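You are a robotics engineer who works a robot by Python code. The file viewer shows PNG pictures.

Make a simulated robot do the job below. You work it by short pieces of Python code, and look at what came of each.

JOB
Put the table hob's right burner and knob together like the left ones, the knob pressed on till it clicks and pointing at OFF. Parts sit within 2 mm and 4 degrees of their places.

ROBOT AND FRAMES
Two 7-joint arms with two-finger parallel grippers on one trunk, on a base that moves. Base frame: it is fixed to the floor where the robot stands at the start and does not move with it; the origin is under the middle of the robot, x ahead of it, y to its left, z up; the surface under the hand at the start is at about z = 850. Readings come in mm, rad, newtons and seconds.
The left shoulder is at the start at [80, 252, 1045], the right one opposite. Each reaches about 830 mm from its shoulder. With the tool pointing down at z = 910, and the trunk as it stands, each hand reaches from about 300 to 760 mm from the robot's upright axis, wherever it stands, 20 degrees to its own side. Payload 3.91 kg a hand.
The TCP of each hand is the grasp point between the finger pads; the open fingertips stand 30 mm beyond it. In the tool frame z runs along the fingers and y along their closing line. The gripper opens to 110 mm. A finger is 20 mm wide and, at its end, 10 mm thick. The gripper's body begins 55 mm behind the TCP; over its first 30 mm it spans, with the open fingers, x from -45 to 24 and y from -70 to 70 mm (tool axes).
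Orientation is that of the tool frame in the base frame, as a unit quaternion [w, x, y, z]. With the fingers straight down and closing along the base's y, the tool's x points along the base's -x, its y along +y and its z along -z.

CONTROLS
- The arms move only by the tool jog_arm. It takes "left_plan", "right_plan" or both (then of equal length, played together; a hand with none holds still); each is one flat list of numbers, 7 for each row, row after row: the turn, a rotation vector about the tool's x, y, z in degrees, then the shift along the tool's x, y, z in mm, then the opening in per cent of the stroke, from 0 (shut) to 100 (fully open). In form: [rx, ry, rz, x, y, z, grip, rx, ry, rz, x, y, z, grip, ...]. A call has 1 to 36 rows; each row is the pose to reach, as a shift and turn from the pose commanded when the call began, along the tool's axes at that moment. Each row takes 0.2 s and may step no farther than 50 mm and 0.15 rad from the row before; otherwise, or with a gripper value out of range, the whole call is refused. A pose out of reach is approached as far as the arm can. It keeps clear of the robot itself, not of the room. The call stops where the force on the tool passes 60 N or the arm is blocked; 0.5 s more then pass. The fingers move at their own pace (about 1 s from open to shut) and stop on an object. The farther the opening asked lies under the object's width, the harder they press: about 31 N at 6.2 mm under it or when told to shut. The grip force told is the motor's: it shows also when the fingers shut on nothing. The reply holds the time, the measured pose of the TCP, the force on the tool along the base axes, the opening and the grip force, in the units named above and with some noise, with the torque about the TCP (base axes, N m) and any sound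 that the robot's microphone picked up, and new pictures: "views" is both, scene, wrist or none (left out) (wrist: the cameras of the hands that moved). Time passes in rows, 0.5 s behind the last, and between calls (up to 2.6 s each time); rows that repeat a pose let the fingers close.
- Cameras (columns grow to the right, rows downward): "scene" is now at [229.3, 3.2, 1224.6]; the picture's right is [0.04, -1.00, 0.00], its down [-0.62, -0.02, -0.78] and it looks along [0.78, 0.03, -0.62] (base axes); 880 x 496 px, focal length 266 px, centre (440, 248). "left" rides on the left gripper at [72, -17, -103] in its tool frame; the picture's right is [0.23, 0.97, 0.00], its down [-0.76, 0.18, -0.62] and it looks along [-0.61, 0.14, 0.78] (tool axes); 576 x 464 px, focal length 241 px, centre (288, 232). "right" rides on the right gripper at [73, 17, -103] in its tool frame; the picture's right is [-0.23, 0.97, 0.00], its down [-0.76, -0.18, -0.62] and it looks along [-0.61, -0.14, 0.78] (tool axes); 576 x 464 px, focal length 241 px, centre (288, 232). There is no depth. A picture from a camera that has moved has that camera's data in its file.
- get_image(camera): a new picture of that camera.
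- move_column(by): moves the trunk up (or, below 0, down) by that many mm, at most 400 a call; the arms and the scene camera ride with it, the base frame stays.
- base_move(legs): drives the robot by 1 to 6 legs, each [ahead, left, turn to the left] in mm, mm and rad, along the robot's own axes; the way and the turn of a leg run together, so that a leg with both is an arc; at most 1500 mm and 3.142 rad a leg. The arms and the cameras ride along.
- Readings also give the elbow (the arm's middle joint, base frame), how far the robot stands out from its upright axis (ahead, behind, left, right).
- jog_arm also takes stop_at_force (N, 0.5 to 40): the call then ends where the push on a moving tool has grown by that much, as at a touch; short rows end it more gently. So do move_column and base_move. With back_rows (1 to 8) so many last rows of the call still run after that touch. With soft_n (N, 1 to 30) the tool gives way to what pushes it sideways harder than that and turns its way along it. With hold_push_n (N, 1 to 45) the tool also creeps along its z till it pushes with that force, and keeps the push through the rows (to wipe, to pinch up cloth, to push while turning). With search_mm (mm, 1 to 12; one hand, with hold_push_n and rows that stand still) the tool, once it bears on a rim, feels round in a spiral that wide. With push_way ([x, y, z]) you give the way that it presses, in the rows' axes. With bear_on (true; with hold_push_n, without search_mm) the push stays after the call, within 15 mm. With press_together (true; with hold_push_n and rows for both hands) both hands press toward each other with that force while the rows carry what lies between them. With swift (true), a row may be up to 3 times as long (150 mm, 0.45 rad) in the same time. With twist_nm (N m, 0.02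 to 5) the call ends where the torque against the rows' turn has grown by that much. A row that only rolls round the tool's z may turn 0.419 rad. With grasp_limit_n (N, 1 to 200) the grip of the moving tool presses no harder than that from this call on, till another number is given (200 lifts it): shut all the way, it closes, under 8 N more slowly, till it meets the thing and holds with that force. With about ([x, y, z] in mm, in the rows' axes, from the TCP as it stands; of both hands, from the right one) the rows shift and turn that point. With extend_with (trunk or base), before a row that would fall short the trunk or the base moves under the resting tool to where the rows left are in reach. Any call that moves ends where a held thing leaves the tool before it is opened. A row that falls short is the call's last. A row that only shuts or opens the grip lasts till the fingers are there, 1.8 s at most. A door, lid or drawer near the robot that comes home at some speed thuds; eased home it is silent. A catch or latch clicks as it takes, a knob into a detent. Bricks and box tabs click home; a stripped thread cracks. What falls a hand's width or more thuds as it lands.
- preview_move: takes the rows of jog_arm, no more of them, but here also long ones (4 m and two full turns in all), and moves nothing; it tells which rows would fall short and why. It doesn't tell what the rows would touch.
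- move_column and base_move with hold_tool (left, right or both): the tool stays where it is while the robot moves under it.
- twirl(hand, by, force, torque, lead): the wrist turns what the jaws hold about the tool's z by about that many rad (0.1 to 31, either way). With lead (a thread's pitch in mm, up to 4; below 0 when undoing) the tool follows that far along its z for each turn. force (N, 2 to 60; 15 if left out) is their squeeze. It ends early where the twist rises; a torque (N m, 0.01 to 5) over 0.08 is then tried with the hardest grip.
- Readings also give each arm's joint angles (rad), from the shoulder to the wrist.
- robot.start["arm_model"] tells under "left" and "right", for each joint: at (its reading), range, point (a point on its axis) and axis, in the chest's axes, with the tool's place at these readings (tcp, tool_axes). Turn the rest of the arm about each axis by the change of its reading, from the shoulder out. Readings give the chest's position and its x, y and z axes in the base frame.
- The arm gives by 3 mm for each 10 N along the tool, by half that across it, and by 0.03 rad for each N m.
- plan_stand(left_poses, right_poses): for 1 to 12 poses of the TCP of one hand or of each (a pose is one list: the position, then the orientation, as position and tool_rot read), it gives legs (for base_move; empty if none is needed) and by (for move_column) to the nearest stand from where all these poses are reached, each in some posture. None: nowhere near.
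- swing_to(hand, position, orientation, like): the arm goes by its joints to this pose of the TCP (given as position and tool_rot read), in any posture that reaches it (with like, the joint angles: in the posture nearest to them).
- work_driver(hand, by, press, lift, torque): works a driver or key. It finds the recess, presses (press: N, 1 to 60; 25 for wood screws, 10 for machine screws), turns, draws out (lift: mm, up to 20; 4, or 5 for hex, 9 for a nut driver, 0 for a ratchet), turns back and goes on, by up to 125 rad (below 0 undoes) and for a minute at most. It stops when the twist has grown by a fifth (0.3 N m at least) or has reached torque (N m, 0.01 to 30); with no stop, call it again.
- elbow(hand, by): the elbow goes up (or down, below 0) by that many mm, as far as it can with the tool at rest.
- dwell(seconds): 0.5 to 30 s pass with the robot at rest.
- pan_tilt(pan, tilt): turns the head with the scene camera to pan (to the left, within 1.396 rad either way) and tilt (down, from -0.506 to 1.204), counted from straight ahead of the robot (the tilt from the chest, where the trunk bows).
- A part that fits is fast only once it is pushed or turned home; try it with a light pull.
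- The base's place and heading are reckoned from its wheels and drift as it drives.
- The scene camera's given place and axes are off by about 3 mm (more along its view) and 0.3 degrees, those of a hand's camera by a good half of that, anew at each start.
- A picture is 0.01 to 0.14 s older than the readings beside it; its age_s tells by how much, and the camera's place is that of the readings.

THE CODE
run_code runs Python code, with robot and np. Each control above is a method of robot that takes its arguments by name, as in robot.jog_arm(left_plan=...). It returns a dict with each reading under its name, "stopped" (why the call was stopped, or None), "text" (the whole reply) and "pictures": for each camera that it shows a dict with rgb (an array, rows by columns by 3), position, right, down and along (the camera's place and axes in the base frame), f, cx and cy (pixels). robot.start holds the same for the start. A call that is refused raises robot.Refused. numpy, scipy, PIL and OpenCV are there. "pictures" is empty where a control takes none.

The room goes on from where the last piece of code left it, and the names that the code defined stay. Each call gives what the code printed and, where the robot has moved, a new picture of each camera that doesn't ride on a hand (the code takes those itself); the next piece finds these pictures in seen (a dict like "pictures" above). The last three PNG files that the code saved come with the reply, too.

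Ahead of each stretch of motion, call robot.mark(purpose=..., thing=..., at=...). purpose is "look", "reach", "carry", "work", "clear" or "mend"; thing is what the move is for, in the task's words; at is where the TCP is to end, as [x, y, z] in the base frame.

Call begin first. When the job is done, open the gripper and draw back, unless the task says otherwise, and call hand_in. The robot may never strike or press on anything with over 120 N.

Request:
begin()

```text
The code runs in /workdir/runs/start0.
clock: 0.0
left_position: [321.4, 287.7, 1241.9]
left_tool_rot: [0.002, 0.0, 1.0, 0.0]
left_wrist_force: [-0.1, 0.0, -0.2]
left_moment: [0.04, 0.01, 0.01]
left_grip_width: 110.0
left_grasp_force: 0.1
left_joint angles: [0.541, 2.374, 0.833, 1.744, -0.56, 1.932, -2.382]
left_elbow: [110.8, 467.7, 1300.6]
right_position: [429.9, -44.1, 1170.2]
right_tool_rot: [0.001, 0.0, 1.0, 0.001]
right_wrist_force: [-0.5, -0.2, 0.2]
right_moment: [-0.03, -0.01, -0.02]
right_grip_width: 110.1
right_grasp_force: 0.0
right_joint angles: [2.669, 0.258, -1.264, 1.477, -1.065, 2.011, -1.728]
right_elbow: [360.7, -311.3, 1216.4]
trunk travel left (down, up): [-307.0, 207.0]
robot x, y, heading: [-1.9, -1.4, 0.004]
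stands out: [476.0, 315.0, 548.0, 382.0]
chest position: [63.2, -0.9, 1056.9]
chest axes: [[0.8364, 0.0, -0.5481], [0.0, 1.0, 0.0], [0.5481, 0.0, 0.8364]]
head pan, tilt: [0.037, 0.67]
at 0 s; pictures: scene
```

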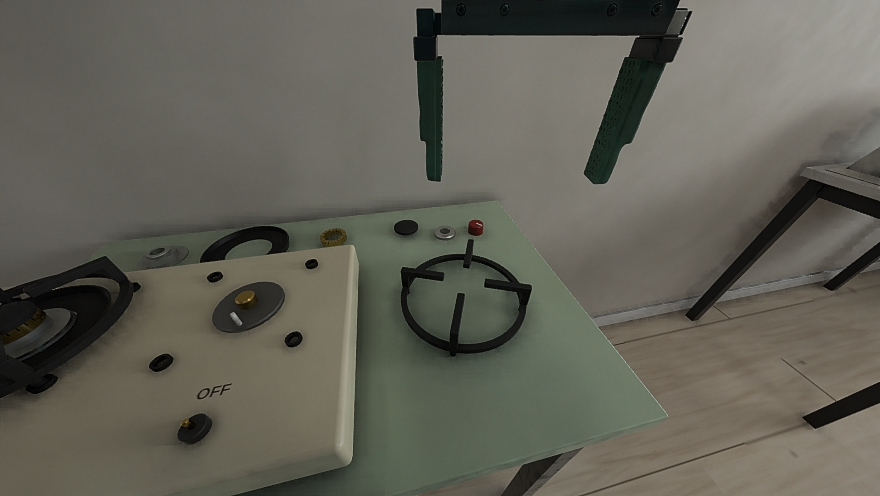

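```python
from PIL import Image
import json
print({k:v for k,v in robot.start.items() if k not in('pictures','text')})
def save(p,name,scale=1,crop=None):
    im=Image.fromarray(p['rgb'])
    if crop: im=im.crop(crop)
    if scale!=1: im=im.resize((int(im.width*scale),int(im.height*scale)),Image.LANCZOS)
    im.save(name)
for c in ['left','right','scene']:
    r=robot.get_image(camera=c)
    p=r['pictures'][c]
    print(c,{k:v for k,v in p.items() if k!='rgb'})
    save(p,c+'0.png',2)
```

```text
{'stopped': None, 'clock': 0.0, 'left_position': [321.4, 287.7, 1241.9], 'left_tool_rot': [0.002, 0.0, 1.0, 0.0], 'left_wrist_force': [-0.1, 0.0, -0.2], 'left_moment': [0.04, 0.01, 0.01], 'left_grip_width': 110.0, 'left_grasp_force': 0.1, 'left_joint angles': [0.541, 2.374, 0.833, 1.744, -0.56, 1.932, -2.382], 'left_elbow': [110.8, 467.7, 1300.6], 'right_position': [429.9, -44.1, 1170.2], 'right_tool_rot': [0.001, 0.0, 1.0, 0.001], 'right_wrist_force': [-0.5, -0.2, 0.2], 'right_moment': [-0.03, -0.01, -0.02], 'right_grip_width': 110.1, 'right_grasp_force': 0.0, 'right_joint angles': [2.669, 0.258, -1.264, 1.477, -1.065, 2.011, -1.728], 'right_elbow': [360.7, -311.3, 1216.4], 'trunk travel left (down, up)': [-307.0, 207.0], 'robot x, y, heading': [-1.9, -1.4, 0.004], 'stands out': [476.0, 315.0, 548.0, 382.0], 'chest position': [63.2, -0.9, 1056.9], 'chest axes': [[0.8364, 0.0, -0.5481], [0.0, 1.0, 0.0], [0.5481, 0.0, 0.8364]], 'head pan, tilt': [0.037, 0.67], 'arm_model': {'left': {'at': [0.54018, 2.37382, 0.83217, 1.74376, -0.56095, 1.93278, -2.3829], 'range': [[-1.15192, 2.96706], [-0.40143, 2.56563], [-2.56563, 2.56563], [0.03491, 2.51327], [-2.86234, 2.86234], [-2.00713, 2.00713], [-3.00197, 3.00197]], 'point': [[20.0, 182.0, 0.0], [20.0, 252.0, 0.0], [-16.9, 321.3, 61.6],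 [-93.7, 467.2, 228.9], [-66.5, 421.7, 317.0], [11.3, 287.3, 456.7], [41.5, 287.3, 410.7]], 'axis': [[0.0, -1.0, 0.0], [0.8576, 0.0, 0.5143], [0.37, -0.6946, -0.617], [0.8746, 0.4844, -0.0208], [-0.3724, 0.6435, -0.6687], [0.5753, 0.7254, 0.3778], [-0.5492, 0.0004, 0.8357]], 'slides': [False, False, False, False, False, False, False], 'tcp': [115.7, 287.2, 297.9], 'tool_axes': [[-0.8357, 0.0004, -0.5492], [0.0005, 1.0, -0.0002], [0.5492, -0.0004, -0.8357]]}, 'right': {'at': [2.66774, 0.25779, -1.26414, 1.47725, -1.06413, 2.00992, -1.72735], 'range': [[-1.15192, 2.96706], [-0.40143, 2.56563], [-2.56563, 2.56563], [0.03491, 2.51327], [-2.86234, 2.86234], [-2.00713, 2.00713], [-3.00197, 3.00197]], 'point': [[20.0, -182.0, 0.0], [20.0, -252.0, 0.0], [64.1, -277.4, 85.9], [162.1, -309.2, 297.0], [164.3, -231.5, 364.2], [140.2, -44.7, 454.6], [170.4, -44.7, 408.7]], 'axis': [[0.0, -1.0, 0.0], [0.8898, 0.0, -0.4563], [0.4412, -0.2549, 0.8605], [-0.8834, -0.2918, 0.3666], [-0.1158, 0.894, 0.4328], [-0.8257, 0.1555, -0.5422], [0.5489, 0.0001, -0.8359]], 'slides': [False, False, False, False, False, False, False], 'tcp': [244.5, -44.7, 295.8], 'tool_axes': [[-0.8359, -0.0004, -0.5489], [-0.0004, 1.0, -0.0002], [0.5489, 0.0001, -0.8359]]}}}
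left {'position': array([ 251.3,  270. , 1345.3]), 'right': array([-2.280e-01,  9.737e-01,  1.000e-04]), 'down': array([0.7604, 0.178 , 0.6245]), 'along': array([ 0.6081,  0.1424, -0.781 ]), 'f': 241.1, 'cx': 288.0, 'cy': 232.0, 'age_s': 0.024}
right {'position': array([ 356.7,  -26.7, 1273.1]), 'right': array([2.258e-01, 9.741e-01, 4.000e-04]), 'down': array([ 0.7615, -0.1767,  0.6236]), 'along': array([ 0.6076, -0.1405, -0.7817]), 'f': 241.1, 'cx': 288.0, 'cy': 232.0, 'age_s': 0.044}
scene {'position': array([ 229.3,    3.2, 1224.6]), 'right': array([ 0.0375, -0.9993,  0.    ]), 'down': array([-0.6212, -0.0233, -0.7833]), 'along': array([ 0.7828,  0.0294, -0.6216]), 'f': 265.9, 'cx': 440.0, 'cy': 248.0, 'age_s': 0.04}
at 0 s; pictures: left0.png, right0.png, scene0.png
```

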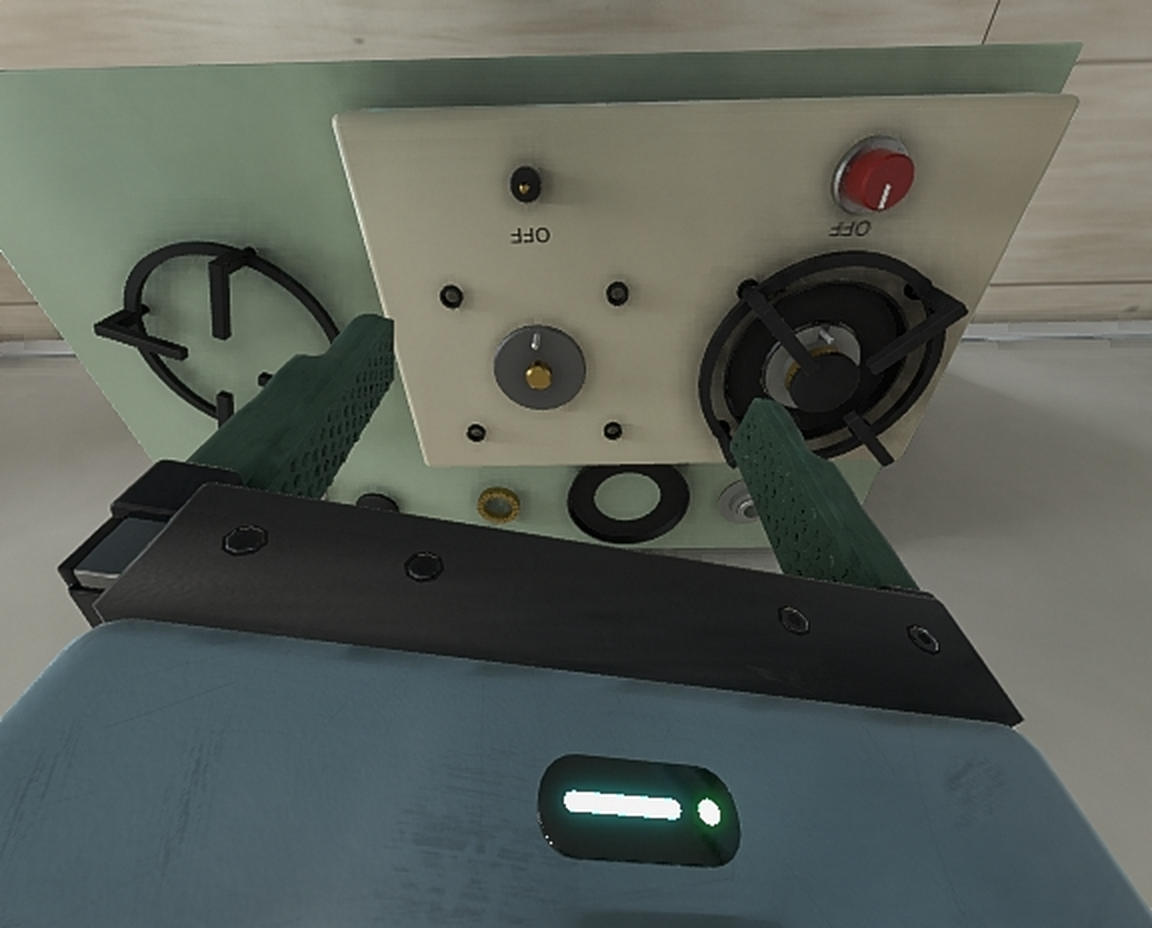

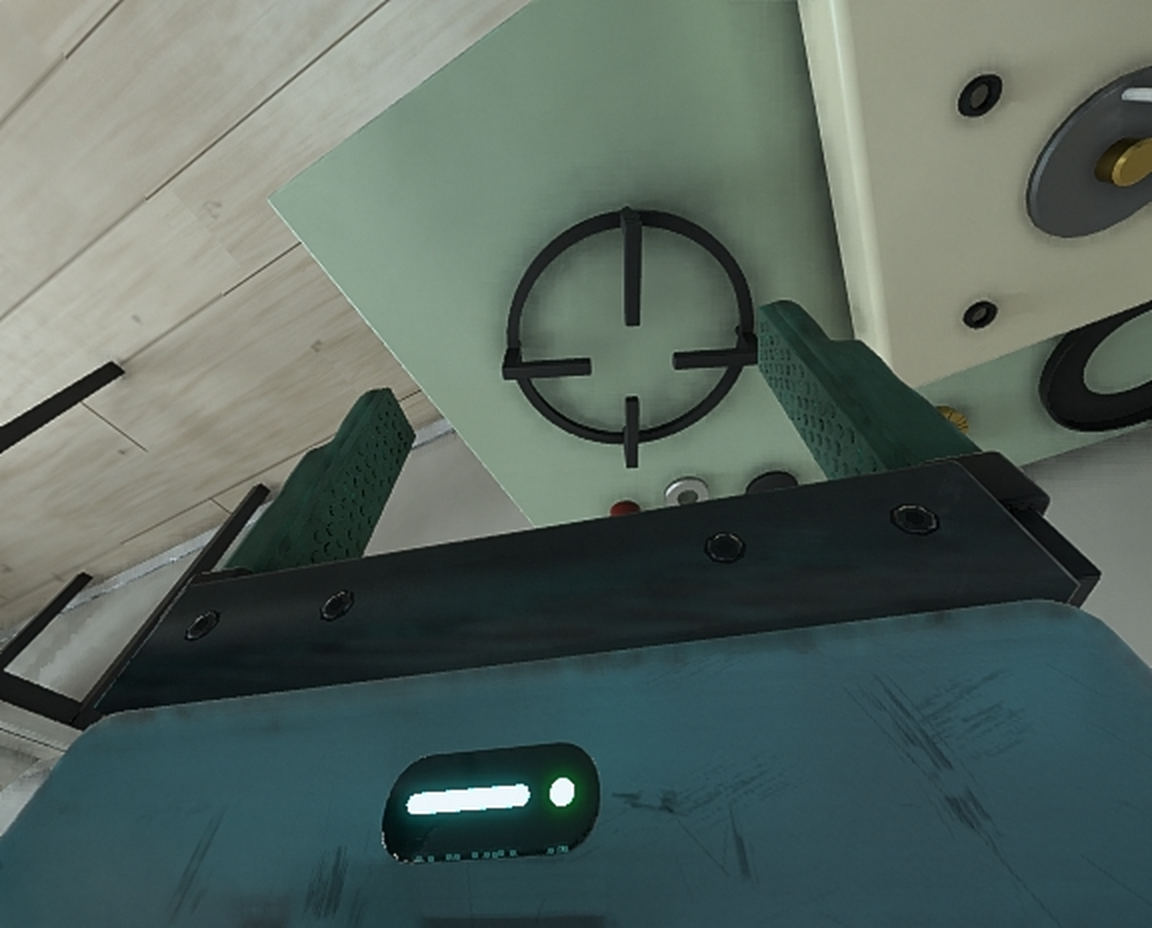

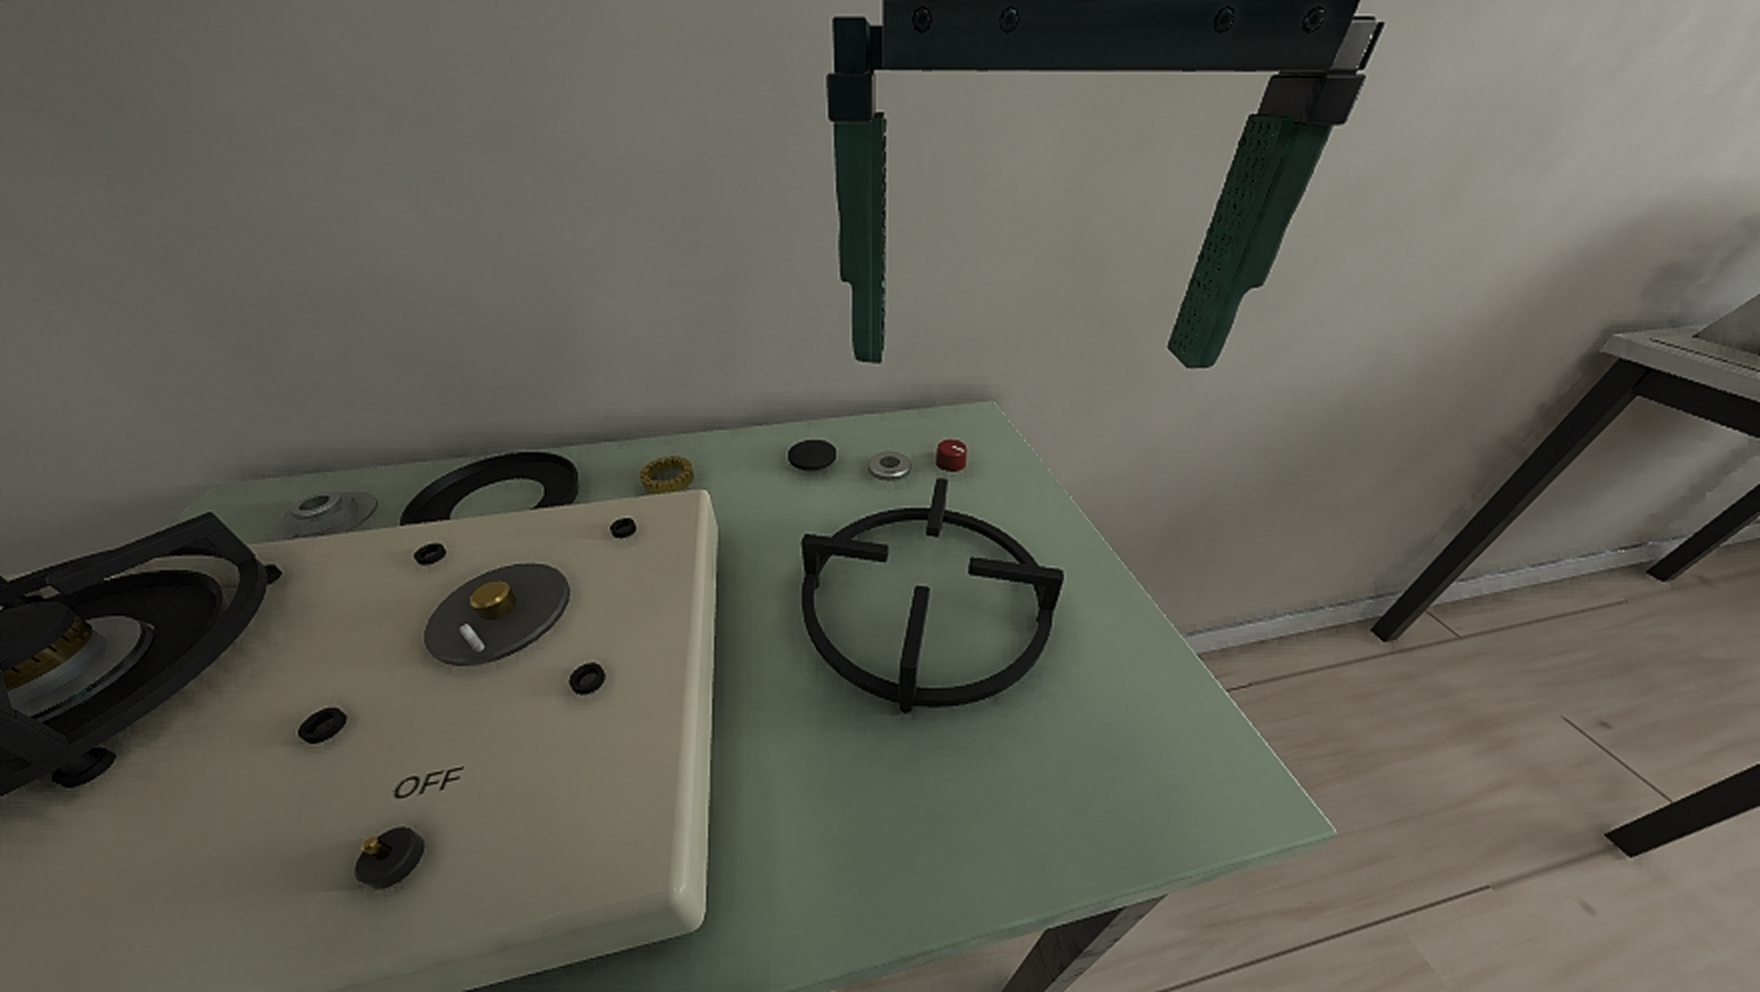

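```python
def grab(c,n=6):
    acc=None
    for i in range(n):
        p=robot.get_image(camera=c)['pictures'][c]
        acc=p['rgb'].astype(float) if acc is None else acc+p['rgb']
    p=dict(p); p['rgb']=(acc/n).round().astype(np.uint8); return p
def zoom(p,name,crop,scale=6,gamma=1.0):
    a=p['rgb'].astype(float)/255
    a=(a**gamma*255).astype(np.uint8)
    im=Image.fromarray(a).crop(crop)
    im=im.resize((int(im.width*scale),int(im.height*scale)),Image.BICUBIC); im.save(name)
def ray(p,u,v):
    d=np.array(p['along'])+np.array(p['right'])*(u-p['cx'])/p['f']+np.array(p['down'])*(v-p['cy'])/p['f']
    return np.array(p['position'],float),d/np.linalg.norm(d)
def onz(p,u,v,z):
    o,d=ray(p,u,v); return o+d*(z-o[2])/d[2]
def proj(p,X):
    d=np.array(X,float)-np.array(p['position']); z=d@np.array(p['along'])
    return np.stack([p['cx']+p['f']*(d@np.array(p['right']))/z,p['cy']+p['f']*(d@np.array(p['down']))/z],-1)
def tri(obs):
    A=np.zeros((3,3));b=np.zeros(3)
    for p,u,v in obs:
        o,d=ray(p,u,v);M=np.eye(3)-np.outer(d,d);A+=M;b+=M@o
    X=np.linalg.solve(A,b)
    return X,[np.round(proj(p,X)-[u,v],1) for p,u,v in obs]
L0=grab('left');R0=grab('right');S0=grab('scene')
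zoom(L0,'a.png',(330,50,510,270),5,0.65)
zoom(S0,'b.png',(120,200,500,290),4,0.8)
zoom(S0,'c.png',(0,240,160,420),6,0.6)
print(robot.get_image(camera='scene')['clock'] if 'clock' in robot.get_image(camera='scene') else None)
```

```text
None
at 0 s; pictures: a.png, b.png, c.png
```

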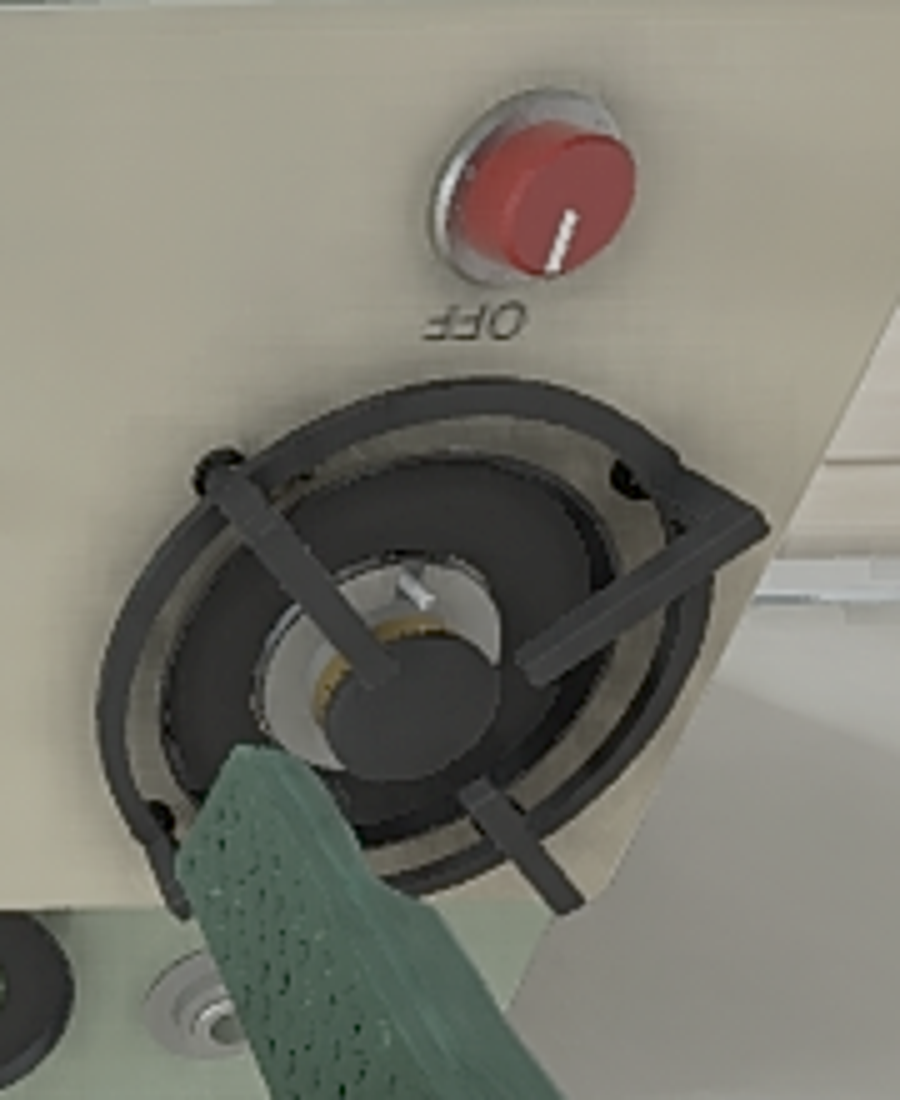

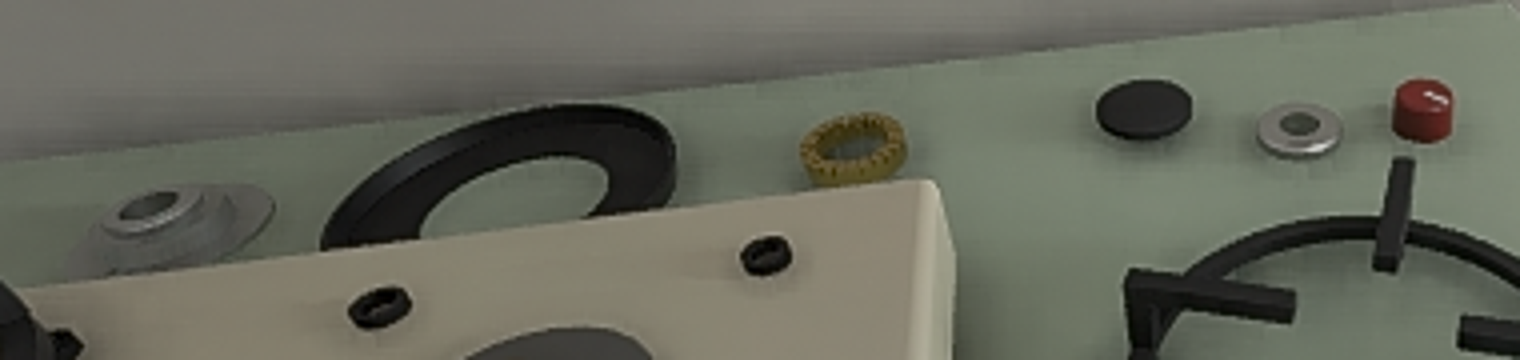

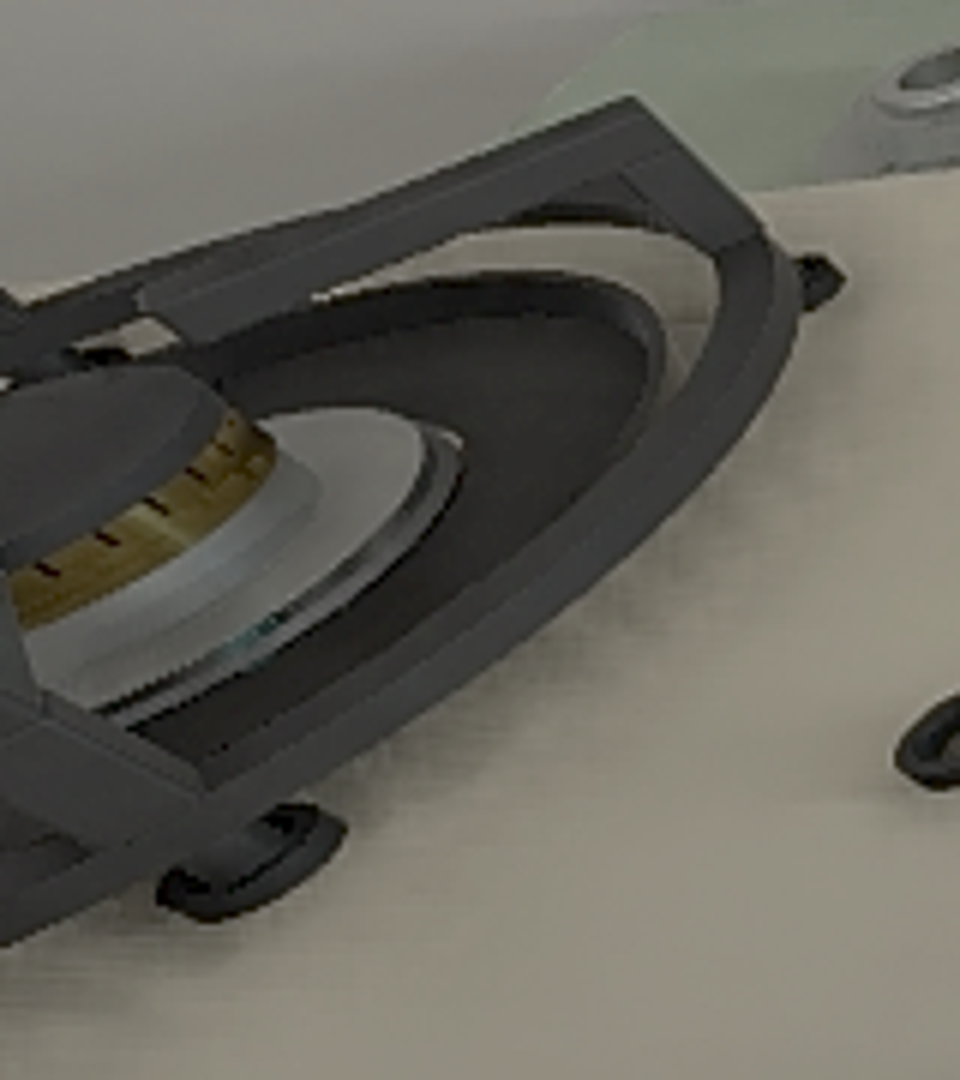

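```python
np.set_printoptions(precision=1,suppress=True)
def T(n,*o):
    X,e=tri(o);print(n,X,e);return X
T('sock near-left',(S0,161.2,362.5),(L0,309,146.7))
T('sock near-right',(S0,293.5,339),(L0,225.7,148.3),(R0,490,47.5))
T('sock far-left',(S0,215,276.5),(L0,306.3,215.3))
T('sock far-right',(S0,311.5,263.7),(L0,238,216.3),(R0,490,157))
T('jet top',(S0,245,297.5),(L0,269.5,188.5))
T('spindle top',(S0,185.5,422.5),(L0,262,94.2))
T('crown',(S0,333,235),(L0,249.3,253))
T('cap',(S0,406,226),(L0,188,252))
T('bezel',(S0,444.7,231.5),(R0,343.3,246.5))
T('hob corner FR',(S0,353,246),(L0,214,232))
T('hob corner NR',(S0,343,452),(L0,168,60))
T('table corner',(S0,667.5,416),(R0,134,99.5))
for n,u,v in [('knob',476,230),('base',163,259),('tray',245,248),('support',465,303)]: print(n,onz(S0,u,v,855))
print(onz(L0,442,89,960),onz(L0,413,190,960))
```

```text
sock near-left [382.7 339.7 922.6] [array([ 2.2, -2.8]), array([ 0.8, -1.8])]
sock near-right [417.7 198.  923.7] [array([-0.1, -1.8]), array([ 0.3, -2.1]), array([-0.8,  1.8])]
sock far-left [522.9 374.3 925.1] [array([ 0.9, -1.4]), array([ 0.5, -1. ])]
sock far-right [558.1 233.8 924.9] [array([-0.3, -0.9]), array([ 0.2, -1.2]), array([-0.5,  1. ])]
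jet top [471.3 286.8 937.9] [array([ 1. , -1.7]), array([ 0.5, -1.2])]
spindle top [318.4 247.5 938.8] [array([ 3. , -4.4]), array([ 0.7, -2.6])]
crown [723.  271.  863.5] [array([-0. ,  0.1]), array([-0.1,  0.1])]
cap [758.1 106.1 866.4] [array([-0.5,  1.1]), array([-0.7,  0.9])]
bezel [738.9  11.9 869.6] [array([-0.2, -0.1]), array([-0.3, -0. ])]
hob corner FR [625.  184.1 912.3] [array([ 0.4, -0.8]), array([ 0.4, -0.6])]
hob corner NR [311.1 101.8 903. ] [array([ 1.9, -5.9]), array([ 0.4, -3.6])]
table corner [ 373.4 -281.7  844.4] [array([-1.2, -0.3]), array([-0.8, -0.1])]
knob [768.8 -64.6 855. ]
base [635.1 607.6 855. ]
tray [678.4 456.4 855. ]
support [539.6 -29.5 855. ]
[255.1 490.5 960. ] [406.1 536.9 960. ]
at 0 s; pictures: none, as the robot has not moved
```

```python
robot.mark(purpose="look",thing="table hob and its loose parts",at=[321.4,287.7,1241.9])
r=robot.pan_tilt(pan=0.80,tilt=0.70)
print(r['text'])
S1=grab('scene')
print({k:v for k,v in S1.items() if k!='rgb'})
zoom(S1,'a.png',(0,0,880,496),2,0.8)
```

```text
clock: 1.4
left_position: [321.4, 287.7, 1241.8]
left_tool_rot: [0.002, 0.0, 1.0, 0.0]
left_wrist_force: [-0.2, 0.1, -0.8]
left_moment: [0.0, 0.02, -0.03]
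left_grip_width: 110.0
left_grasp_force: 0.0
left_joint angles: [0.541, 2.374, 0.833, 1.744, -0.56, 1.932, -2.382]
left_elbow: [110.8, 467.7, 1300.6]
right_position: [429.9, -44.1, 1170.2]
right_tool_rot: [0.001, 0.0, 1.0, 0.001]
right_wrist_force: [0.0, 0.0, -0.2]
right_moment: [0.0, 0.0, 0.02]
right_grip_width: 110.1
right_grasp_force: 0.1
right_joint angles: [2.669, 0.258, -1.264, 1.477, -1.065, 2.011, -1.728]
right_elbow: [360.7, -311.3, 1216.4]
trunk travel left (down, up): [-307.0, 207.0]
robot x, y, heading: [-1.9, -1.4, 0.004]
stands out: [476.0, 315.0, 548.0, 382.0]
chest position: [63.2, -0.9, 1056.9]
chest axes: [[0.8364, 0.0, -0.5481], [0.0, 1.0, 0.0], [0.5481, 0.0, 0.8364]]
head pan, tilt: [0.565, 0.691]
cut short: leg 1
{'position': array([ 215.3,   45.7, 1222.8]), 'right': array([ 0.5, -0.8,  0. ]), 'down': array([-0.5, -0.3, -0.8]), 'along': array([ 0.7,  0.4, -0.6]), 'f': 265.9, 'cx': 440.0, 'cy': 248.0, 'age_s': 0.025}
at 1 s; pictures: scene, a.png
```

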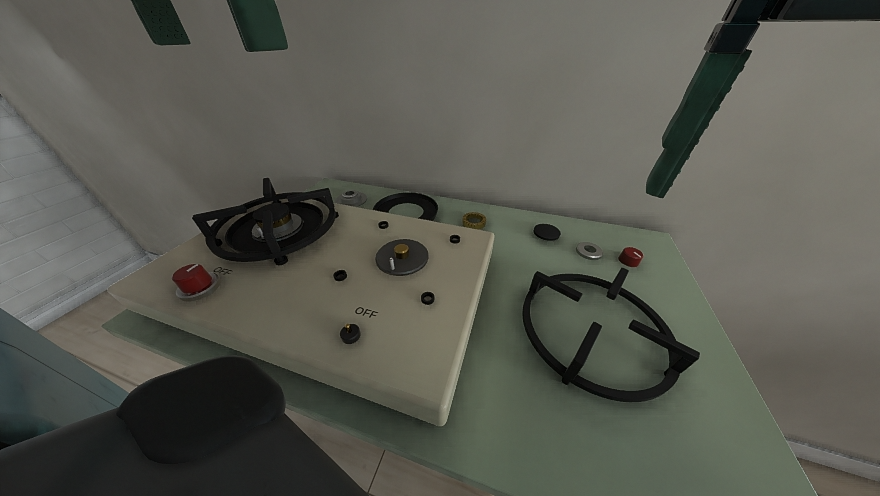

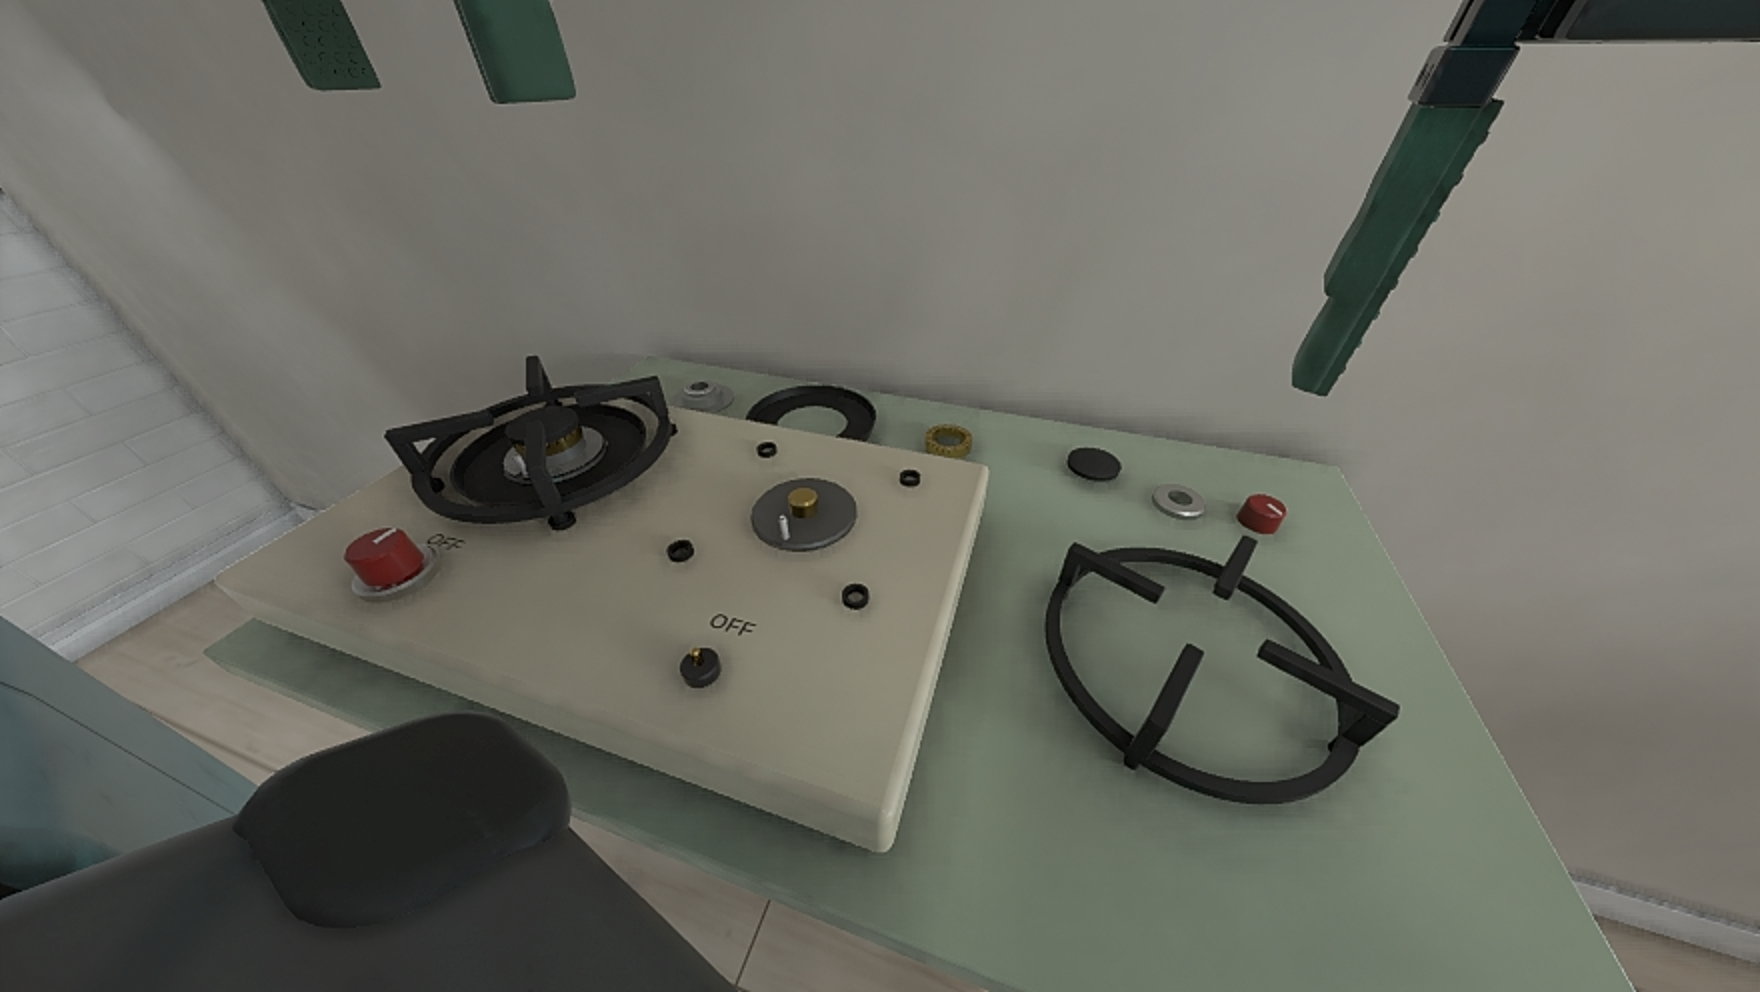

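```python
np.set_printoptions(precision=3,suppress=True)
zoom(S1,'a.png',(160,165,380,310),7,0.6)
zoom(S1,'b.png',(320,180,500,360),7,0.7)
zoom(S1,'c.png',(510,210,710,410),6,0.6)
from scipy.spatial.transform import Rotation as Rot
def Rdown(yaw):  # deg
    return Rot.from_euler('z',yaw,degrees=True)*Rot.from_quat([0,1,0,0])
def q(R): 
    x,y,z,w=R.as_quat();return [w,x,y,z]
def pose(p,yaw): return [float(a) for a in list(p)+q(Rdown(yaw))]
LP=[pose((635,608,885),14),pose((678,456,885),14),pose((723,271,885),14),pose((470,287,950),14)]
RP=[pose((758,106,885),14),pose((739,12,885),14),pose((765,-62,885),14),pose((540,-30,900),14),pose((470,287,960),14),pose((318,247,955),14)]
print(robot.plan_stand(left_poses=LP,right_poses=RP))
print(robot.plan_stand(left_poses=LP))
print(robot.plan_stand(right_poses=RP))
```

```text
{'stopped': None, 'text': 'legs: None\nby: None', 'legs': None, 'by': None, 'pictures': {}}
{'stopped': None, 'text': 'legs: [[150.0, 75.0, 0.0]]\nby: 100.0', 'legs': [[150.0, 75.0, 0.0]], 'by': 100.0, 'pictures': {}}
{'stopped': None, 'text': 'legs: [[150.0, 0.0, 0.0], [0.0, 0.0, 0.524]]\nby: 100.0', 'legs': [[150.0, 0.0, 0.0], [0.0, 0.0, 0.524]], 'by': 100.0, 'pictures': {}}
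at 1 s; pictures: scene, a.png, b.png, c.png
```

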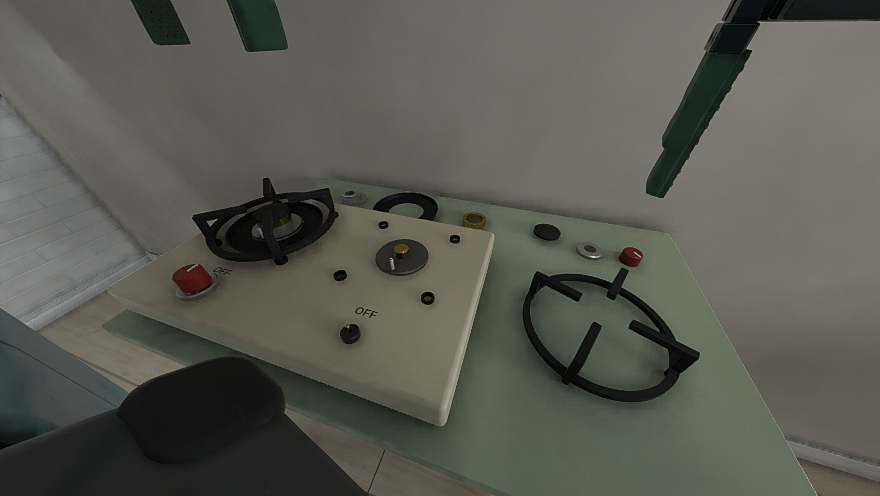

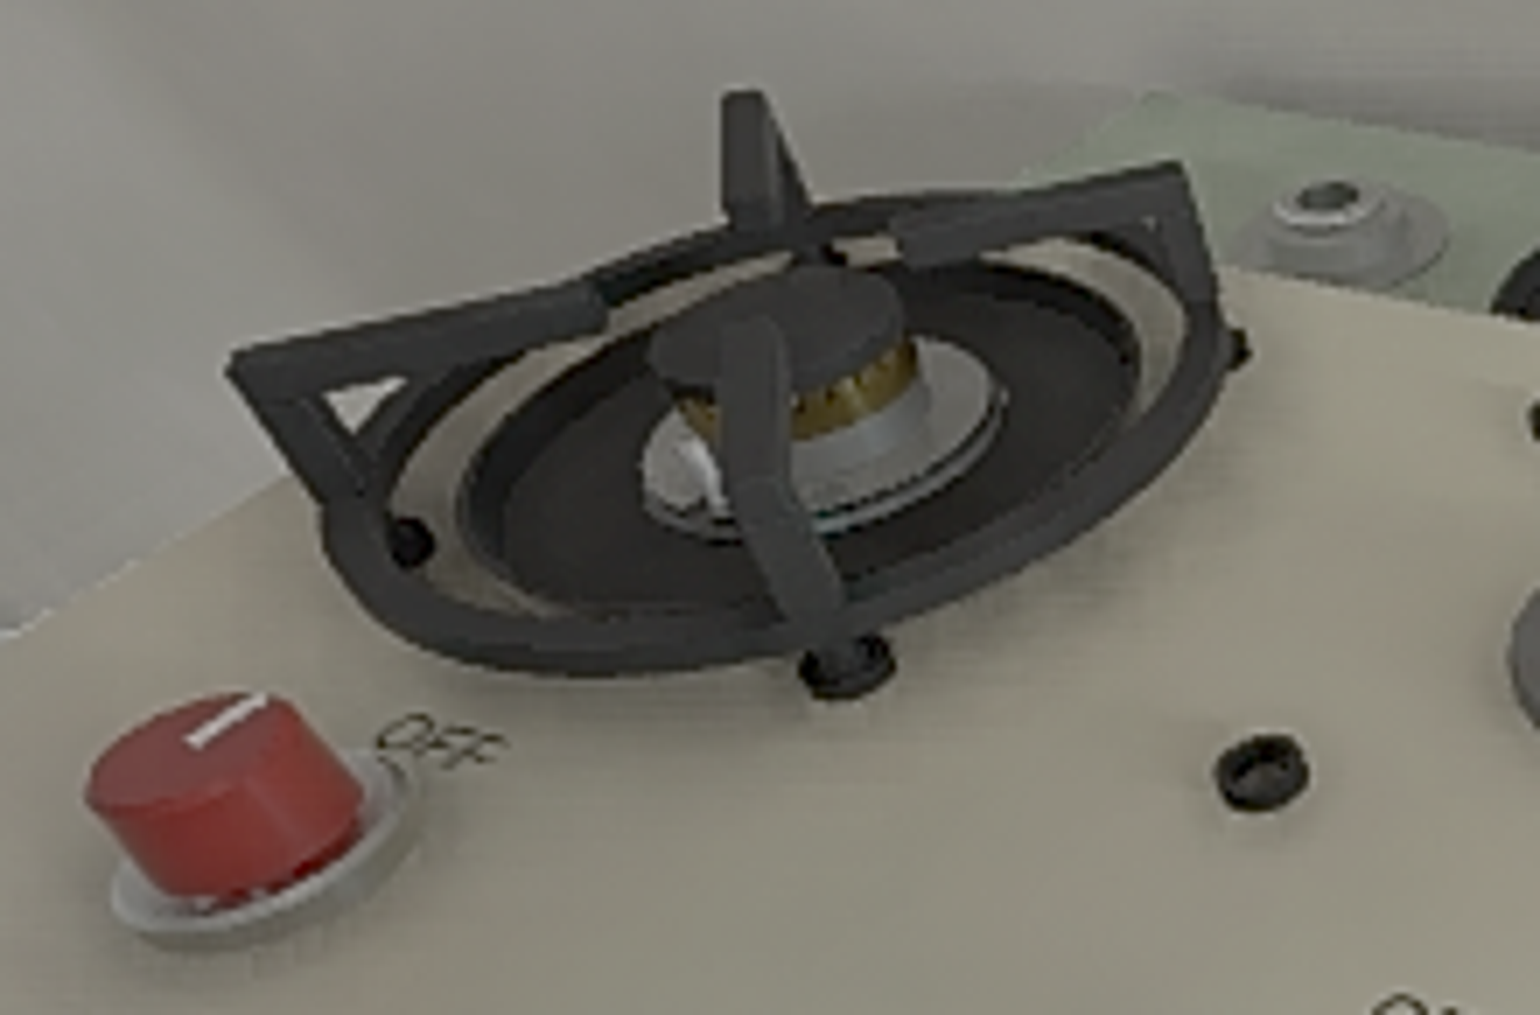

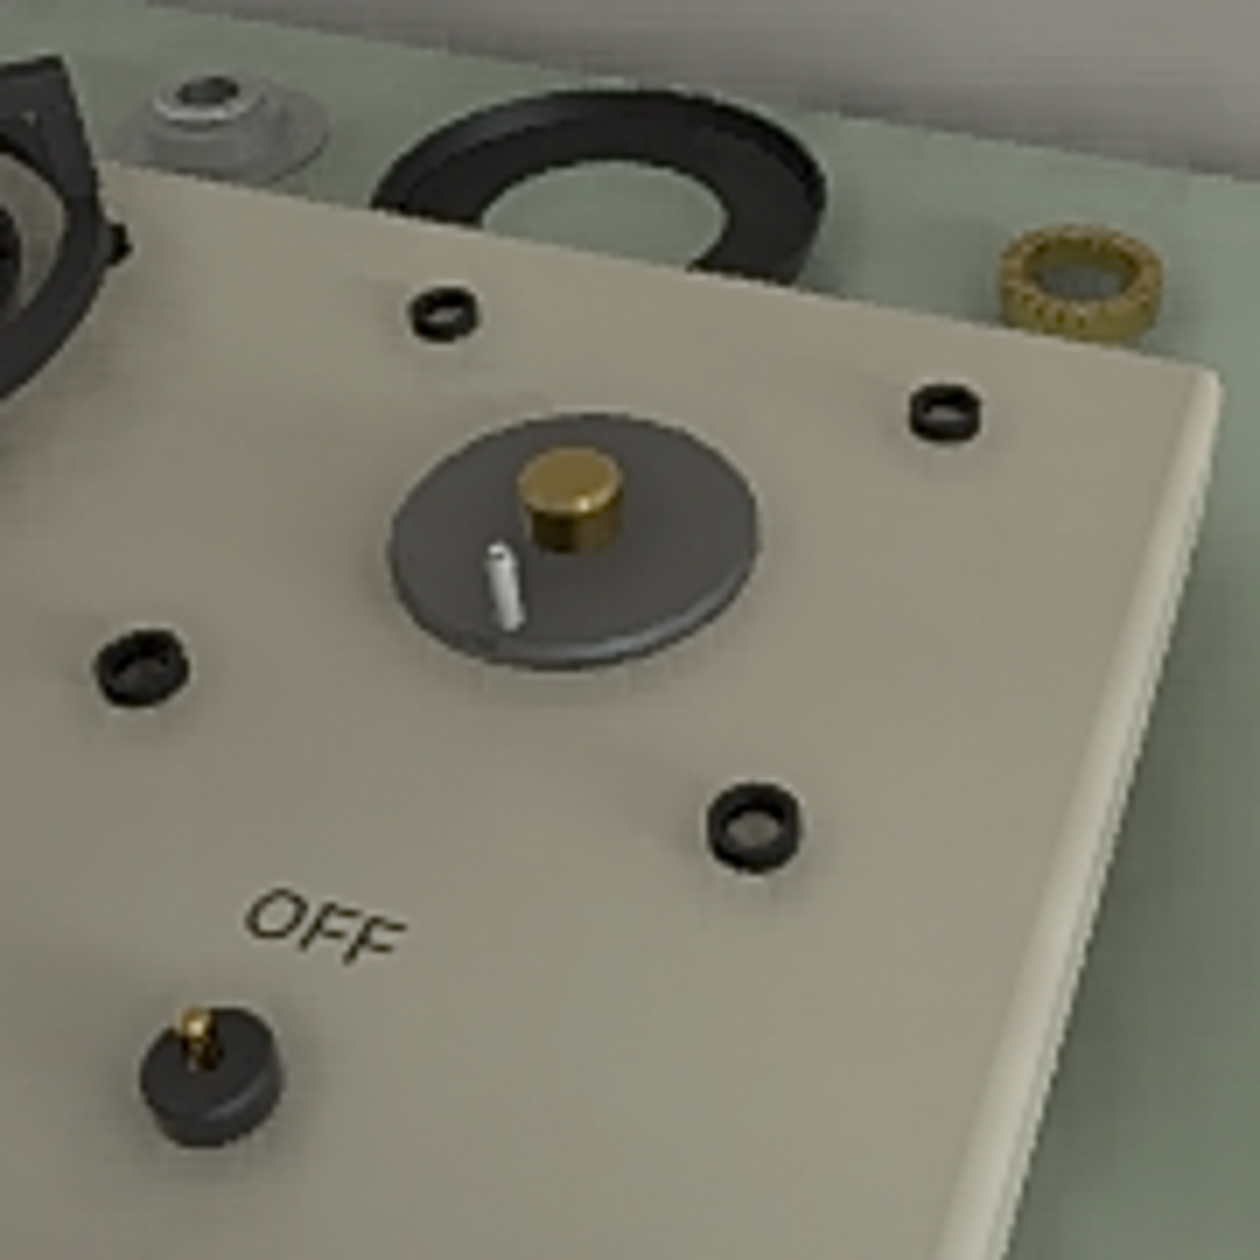

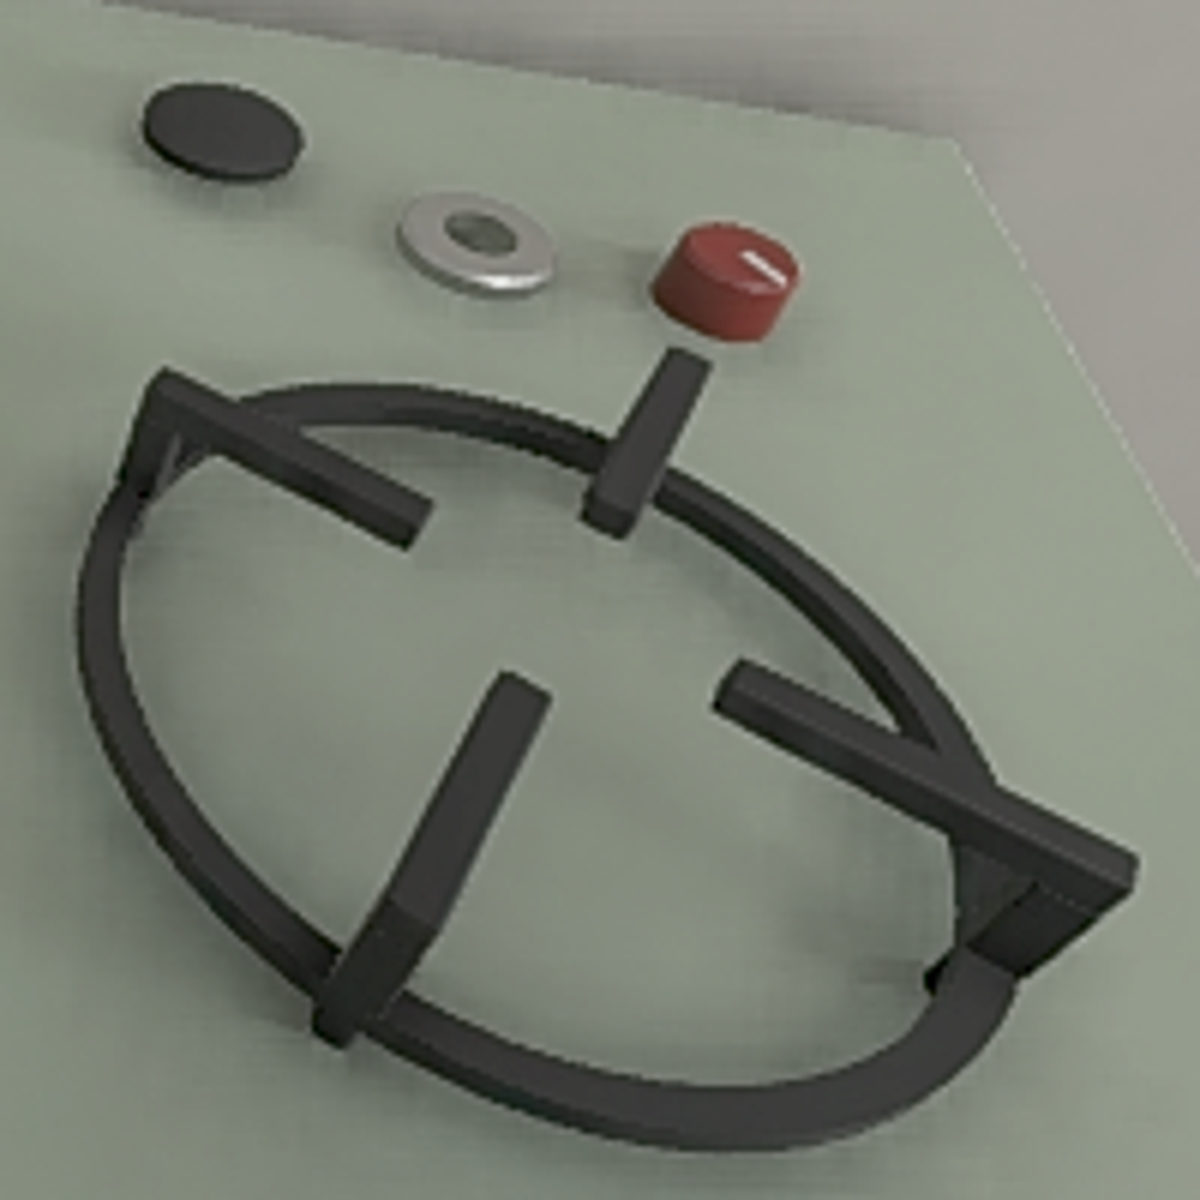

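```python
import time
from scipy.optimize import least_squares
AM=robot.start['arm_model']
def fk(h,th,full=False):
    m=AM[h];R=np.eye(3);t=np.zeros(3);pts=[]
    for i in range(7):
        p=np.array(m['point'][i]);a=np.array(m['axis'][i]);a=a/np.linalg.norm(a)
        pts.append(R@p+t)
        Ri=Rot.from_rotvec(a*(th[i]-m['at'][i])).as_matrix()
        t=t+R@(p-Ri@p);R=R@Ri
    P=R@np.array(m['tcp'])+t;Q=R@np.array(m['tool_axes']).T
    return (P,Q,pts) if full else (P,Q)
CP=np.array(robot.start['chest position']);CA=np.array(robot.start['chest axes']).T
for h in['left','right']:
    P,Q,pts=fk(h,robot.start[h+'_joint angles'],True);print(CA@P+CP,'\n',CA@Q,'\n',np.array([CA@p+CP for p in pts]).round())
def rel(p,yaw,st):
    x,y,a=st;R=Rot.from_euler('z',-a,degrees=True)
    return pose(R.apply(np.array(p,float)-[x,y,0]),yaw-a)
ex=np.array([np.cos(np.radians(14.2)),np.sin(np.radians(14.2)),0]);ey=np.array([-ex[1],ex[0],0])
TG={'left':{'base':(635,608,885),'tray':(678,456,885),'crown':(723,271,885),'cap':(758,106,885),'burner':(470,287,950),'spin':(318,247,955)},
'right':{'crown':(723,271,885),'cap':(758,106,885),'bezel':(739,12,885),'knob':(765,-62,885),'sup':(540,-30,910),'burner':(470,287,980),'spin':(318,247,955),'spinhi':(318,247,1010)}}
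for d,l in [(60,50),(100,100),(100,0)]:
    c=ex*d+ey*l;st=(c[0],c[1],14.2);t0=time.time()
    for h in TG:
        for n,p in TG[h].items():
            r=robot.plan_stand(**{h+'_poses':[rel(p,14.2,st)]});print((d,l),h,n,r['legs'],r['by'])
    print(time.time()-t0)
```

```text
[ 322.96   285.882 1242.938] 
 [[-1.     0.     0.003]
 [ 0.001  1.    -0.001]
 [-0.003 -0.001 -1.   ]] 
 [[  80.  181. 1046.]
 [  80.  251. 1046.]
 [  83.  320. 1118.]
 [ 110.  466. 1300.]
 [ 181.  421. 1359.]
 [ 322.  286. 1433.]
 [ 323.  286. 1378.]]
[ 429.855  -45.901 1170.827] 
 [[-1.    -0.     0.003]
 [-0.     1.    -0.001]
 [-0.003 -0.001 -1.   ]] 
 [[  80. -183. 1046.]
 [  80. -253. 1046.]
 [ 164. -278. 1094.]
 [ 361. -310. 1217.]
 [ 400. -233. 1272.]
 [ 429.  -46. 1361.]
 [ 430.  -46. 1306.]]
(60, 50) left base [[150.0, 0.0, 0.0]] 0.0
(60, 50) left tray [[150.0, 0.0, 0.0]] 0.0
(60, 50) left crown [[75.0, -75.0, 0.0], [0.0, 0.0, -0.262]] 0.0
(60, 50) left cap [[75.0, -75.0, 0.0], [0.0, 0.0, -0.524]] 0.0
(60, 50) left burner [] 0.0
(60, 50) left spin [] -100.0
(60, 50) right crown [[150.0, 0.0, 0.0], [0.0, 0.0, 0.262]] 0.0
(60, 50) right cap [[150.0, 0.0, 0.0]] 0.0
(60, 50) right bezel [[75.0, 0.0, 0.0]] 0.0
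(60, 50) right knob [[75.0, 0.0, 0.0]] 0.0
(60, 50) right sup [] 0.0
(60, 50) right burner [[75.0, 0.0, 0.0]] 0.0
(60, 50) right spin [] 100.0
(60, 50) right spinhi [] 100.0
6.156069993972778
(100, 100) left base [[75.0, 0.0, 0.0]] 0.0
(100, 100) left tray [[75.0, -75.0, 0.0]] 0.0
(100, 100) left crown [[150.0, 0.0, 0.0]] 0.0
(100, 100) left cap [[75.0, -150.0, 0.0], [0.0, 0.0, -0.262]] 0.0
(100, 100) left burner [] 0.0
(100, 100) left spin [] 100.0
(100, 100) right crown [[150.0, 0.0, 0.0]] 0.0
(100, 100) right cap [[75.0, 0.0, 0.0]] 0.0
(100, 100) right bezel [[75.0, 0.0, 0.0]] 0.0
(100, 100) right knob [[75.0, 0.0, 0.0]] 0.0
(100, 100) right sup [] 0.0
(100, 100) right burner [] 0.0
(100, 100) right spin [] 100.0
(100, 100) right spinhi [] 100.0
5.665576457977295
(100, 0) left base [[150.0, 0.0, 0.0]] 0.0
(100, 0) left tray [[75.0, 0.0, 0.0]] 0.0
(100, 0) left crown [[150.0, 0.0, 0.0]] 0.0
(100, 0) left cap [[75.0, -75.0, 0.0], [0.0, 0.0, -0.262]] 0.0
(100, 0) left burner [] 0.0
(100, 0) left spin [] -100.0
(100, 0) right crown [[75.0, 75.0, 0.0], [0.0, 0.0, 0.262]] 0.0
(100, 0) right cap [[75.0, 75.0, 0.0]] 0.0
(100, 0) right bezel [[75.0, 0.0, 0.0]] 0.0
(100, 0) right knob [[75.0, 0.0, 0.0]] 0.0
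(100, 0) right sup [] 0.0
(100, 0) right burner [[0.0, 75.0, 0.0]] 0.0
(100, 0) right spin [] 100.0
(100, 0) right spinhi [] 200.0
4.333224296569824
at 1 s; pictures: scene
```

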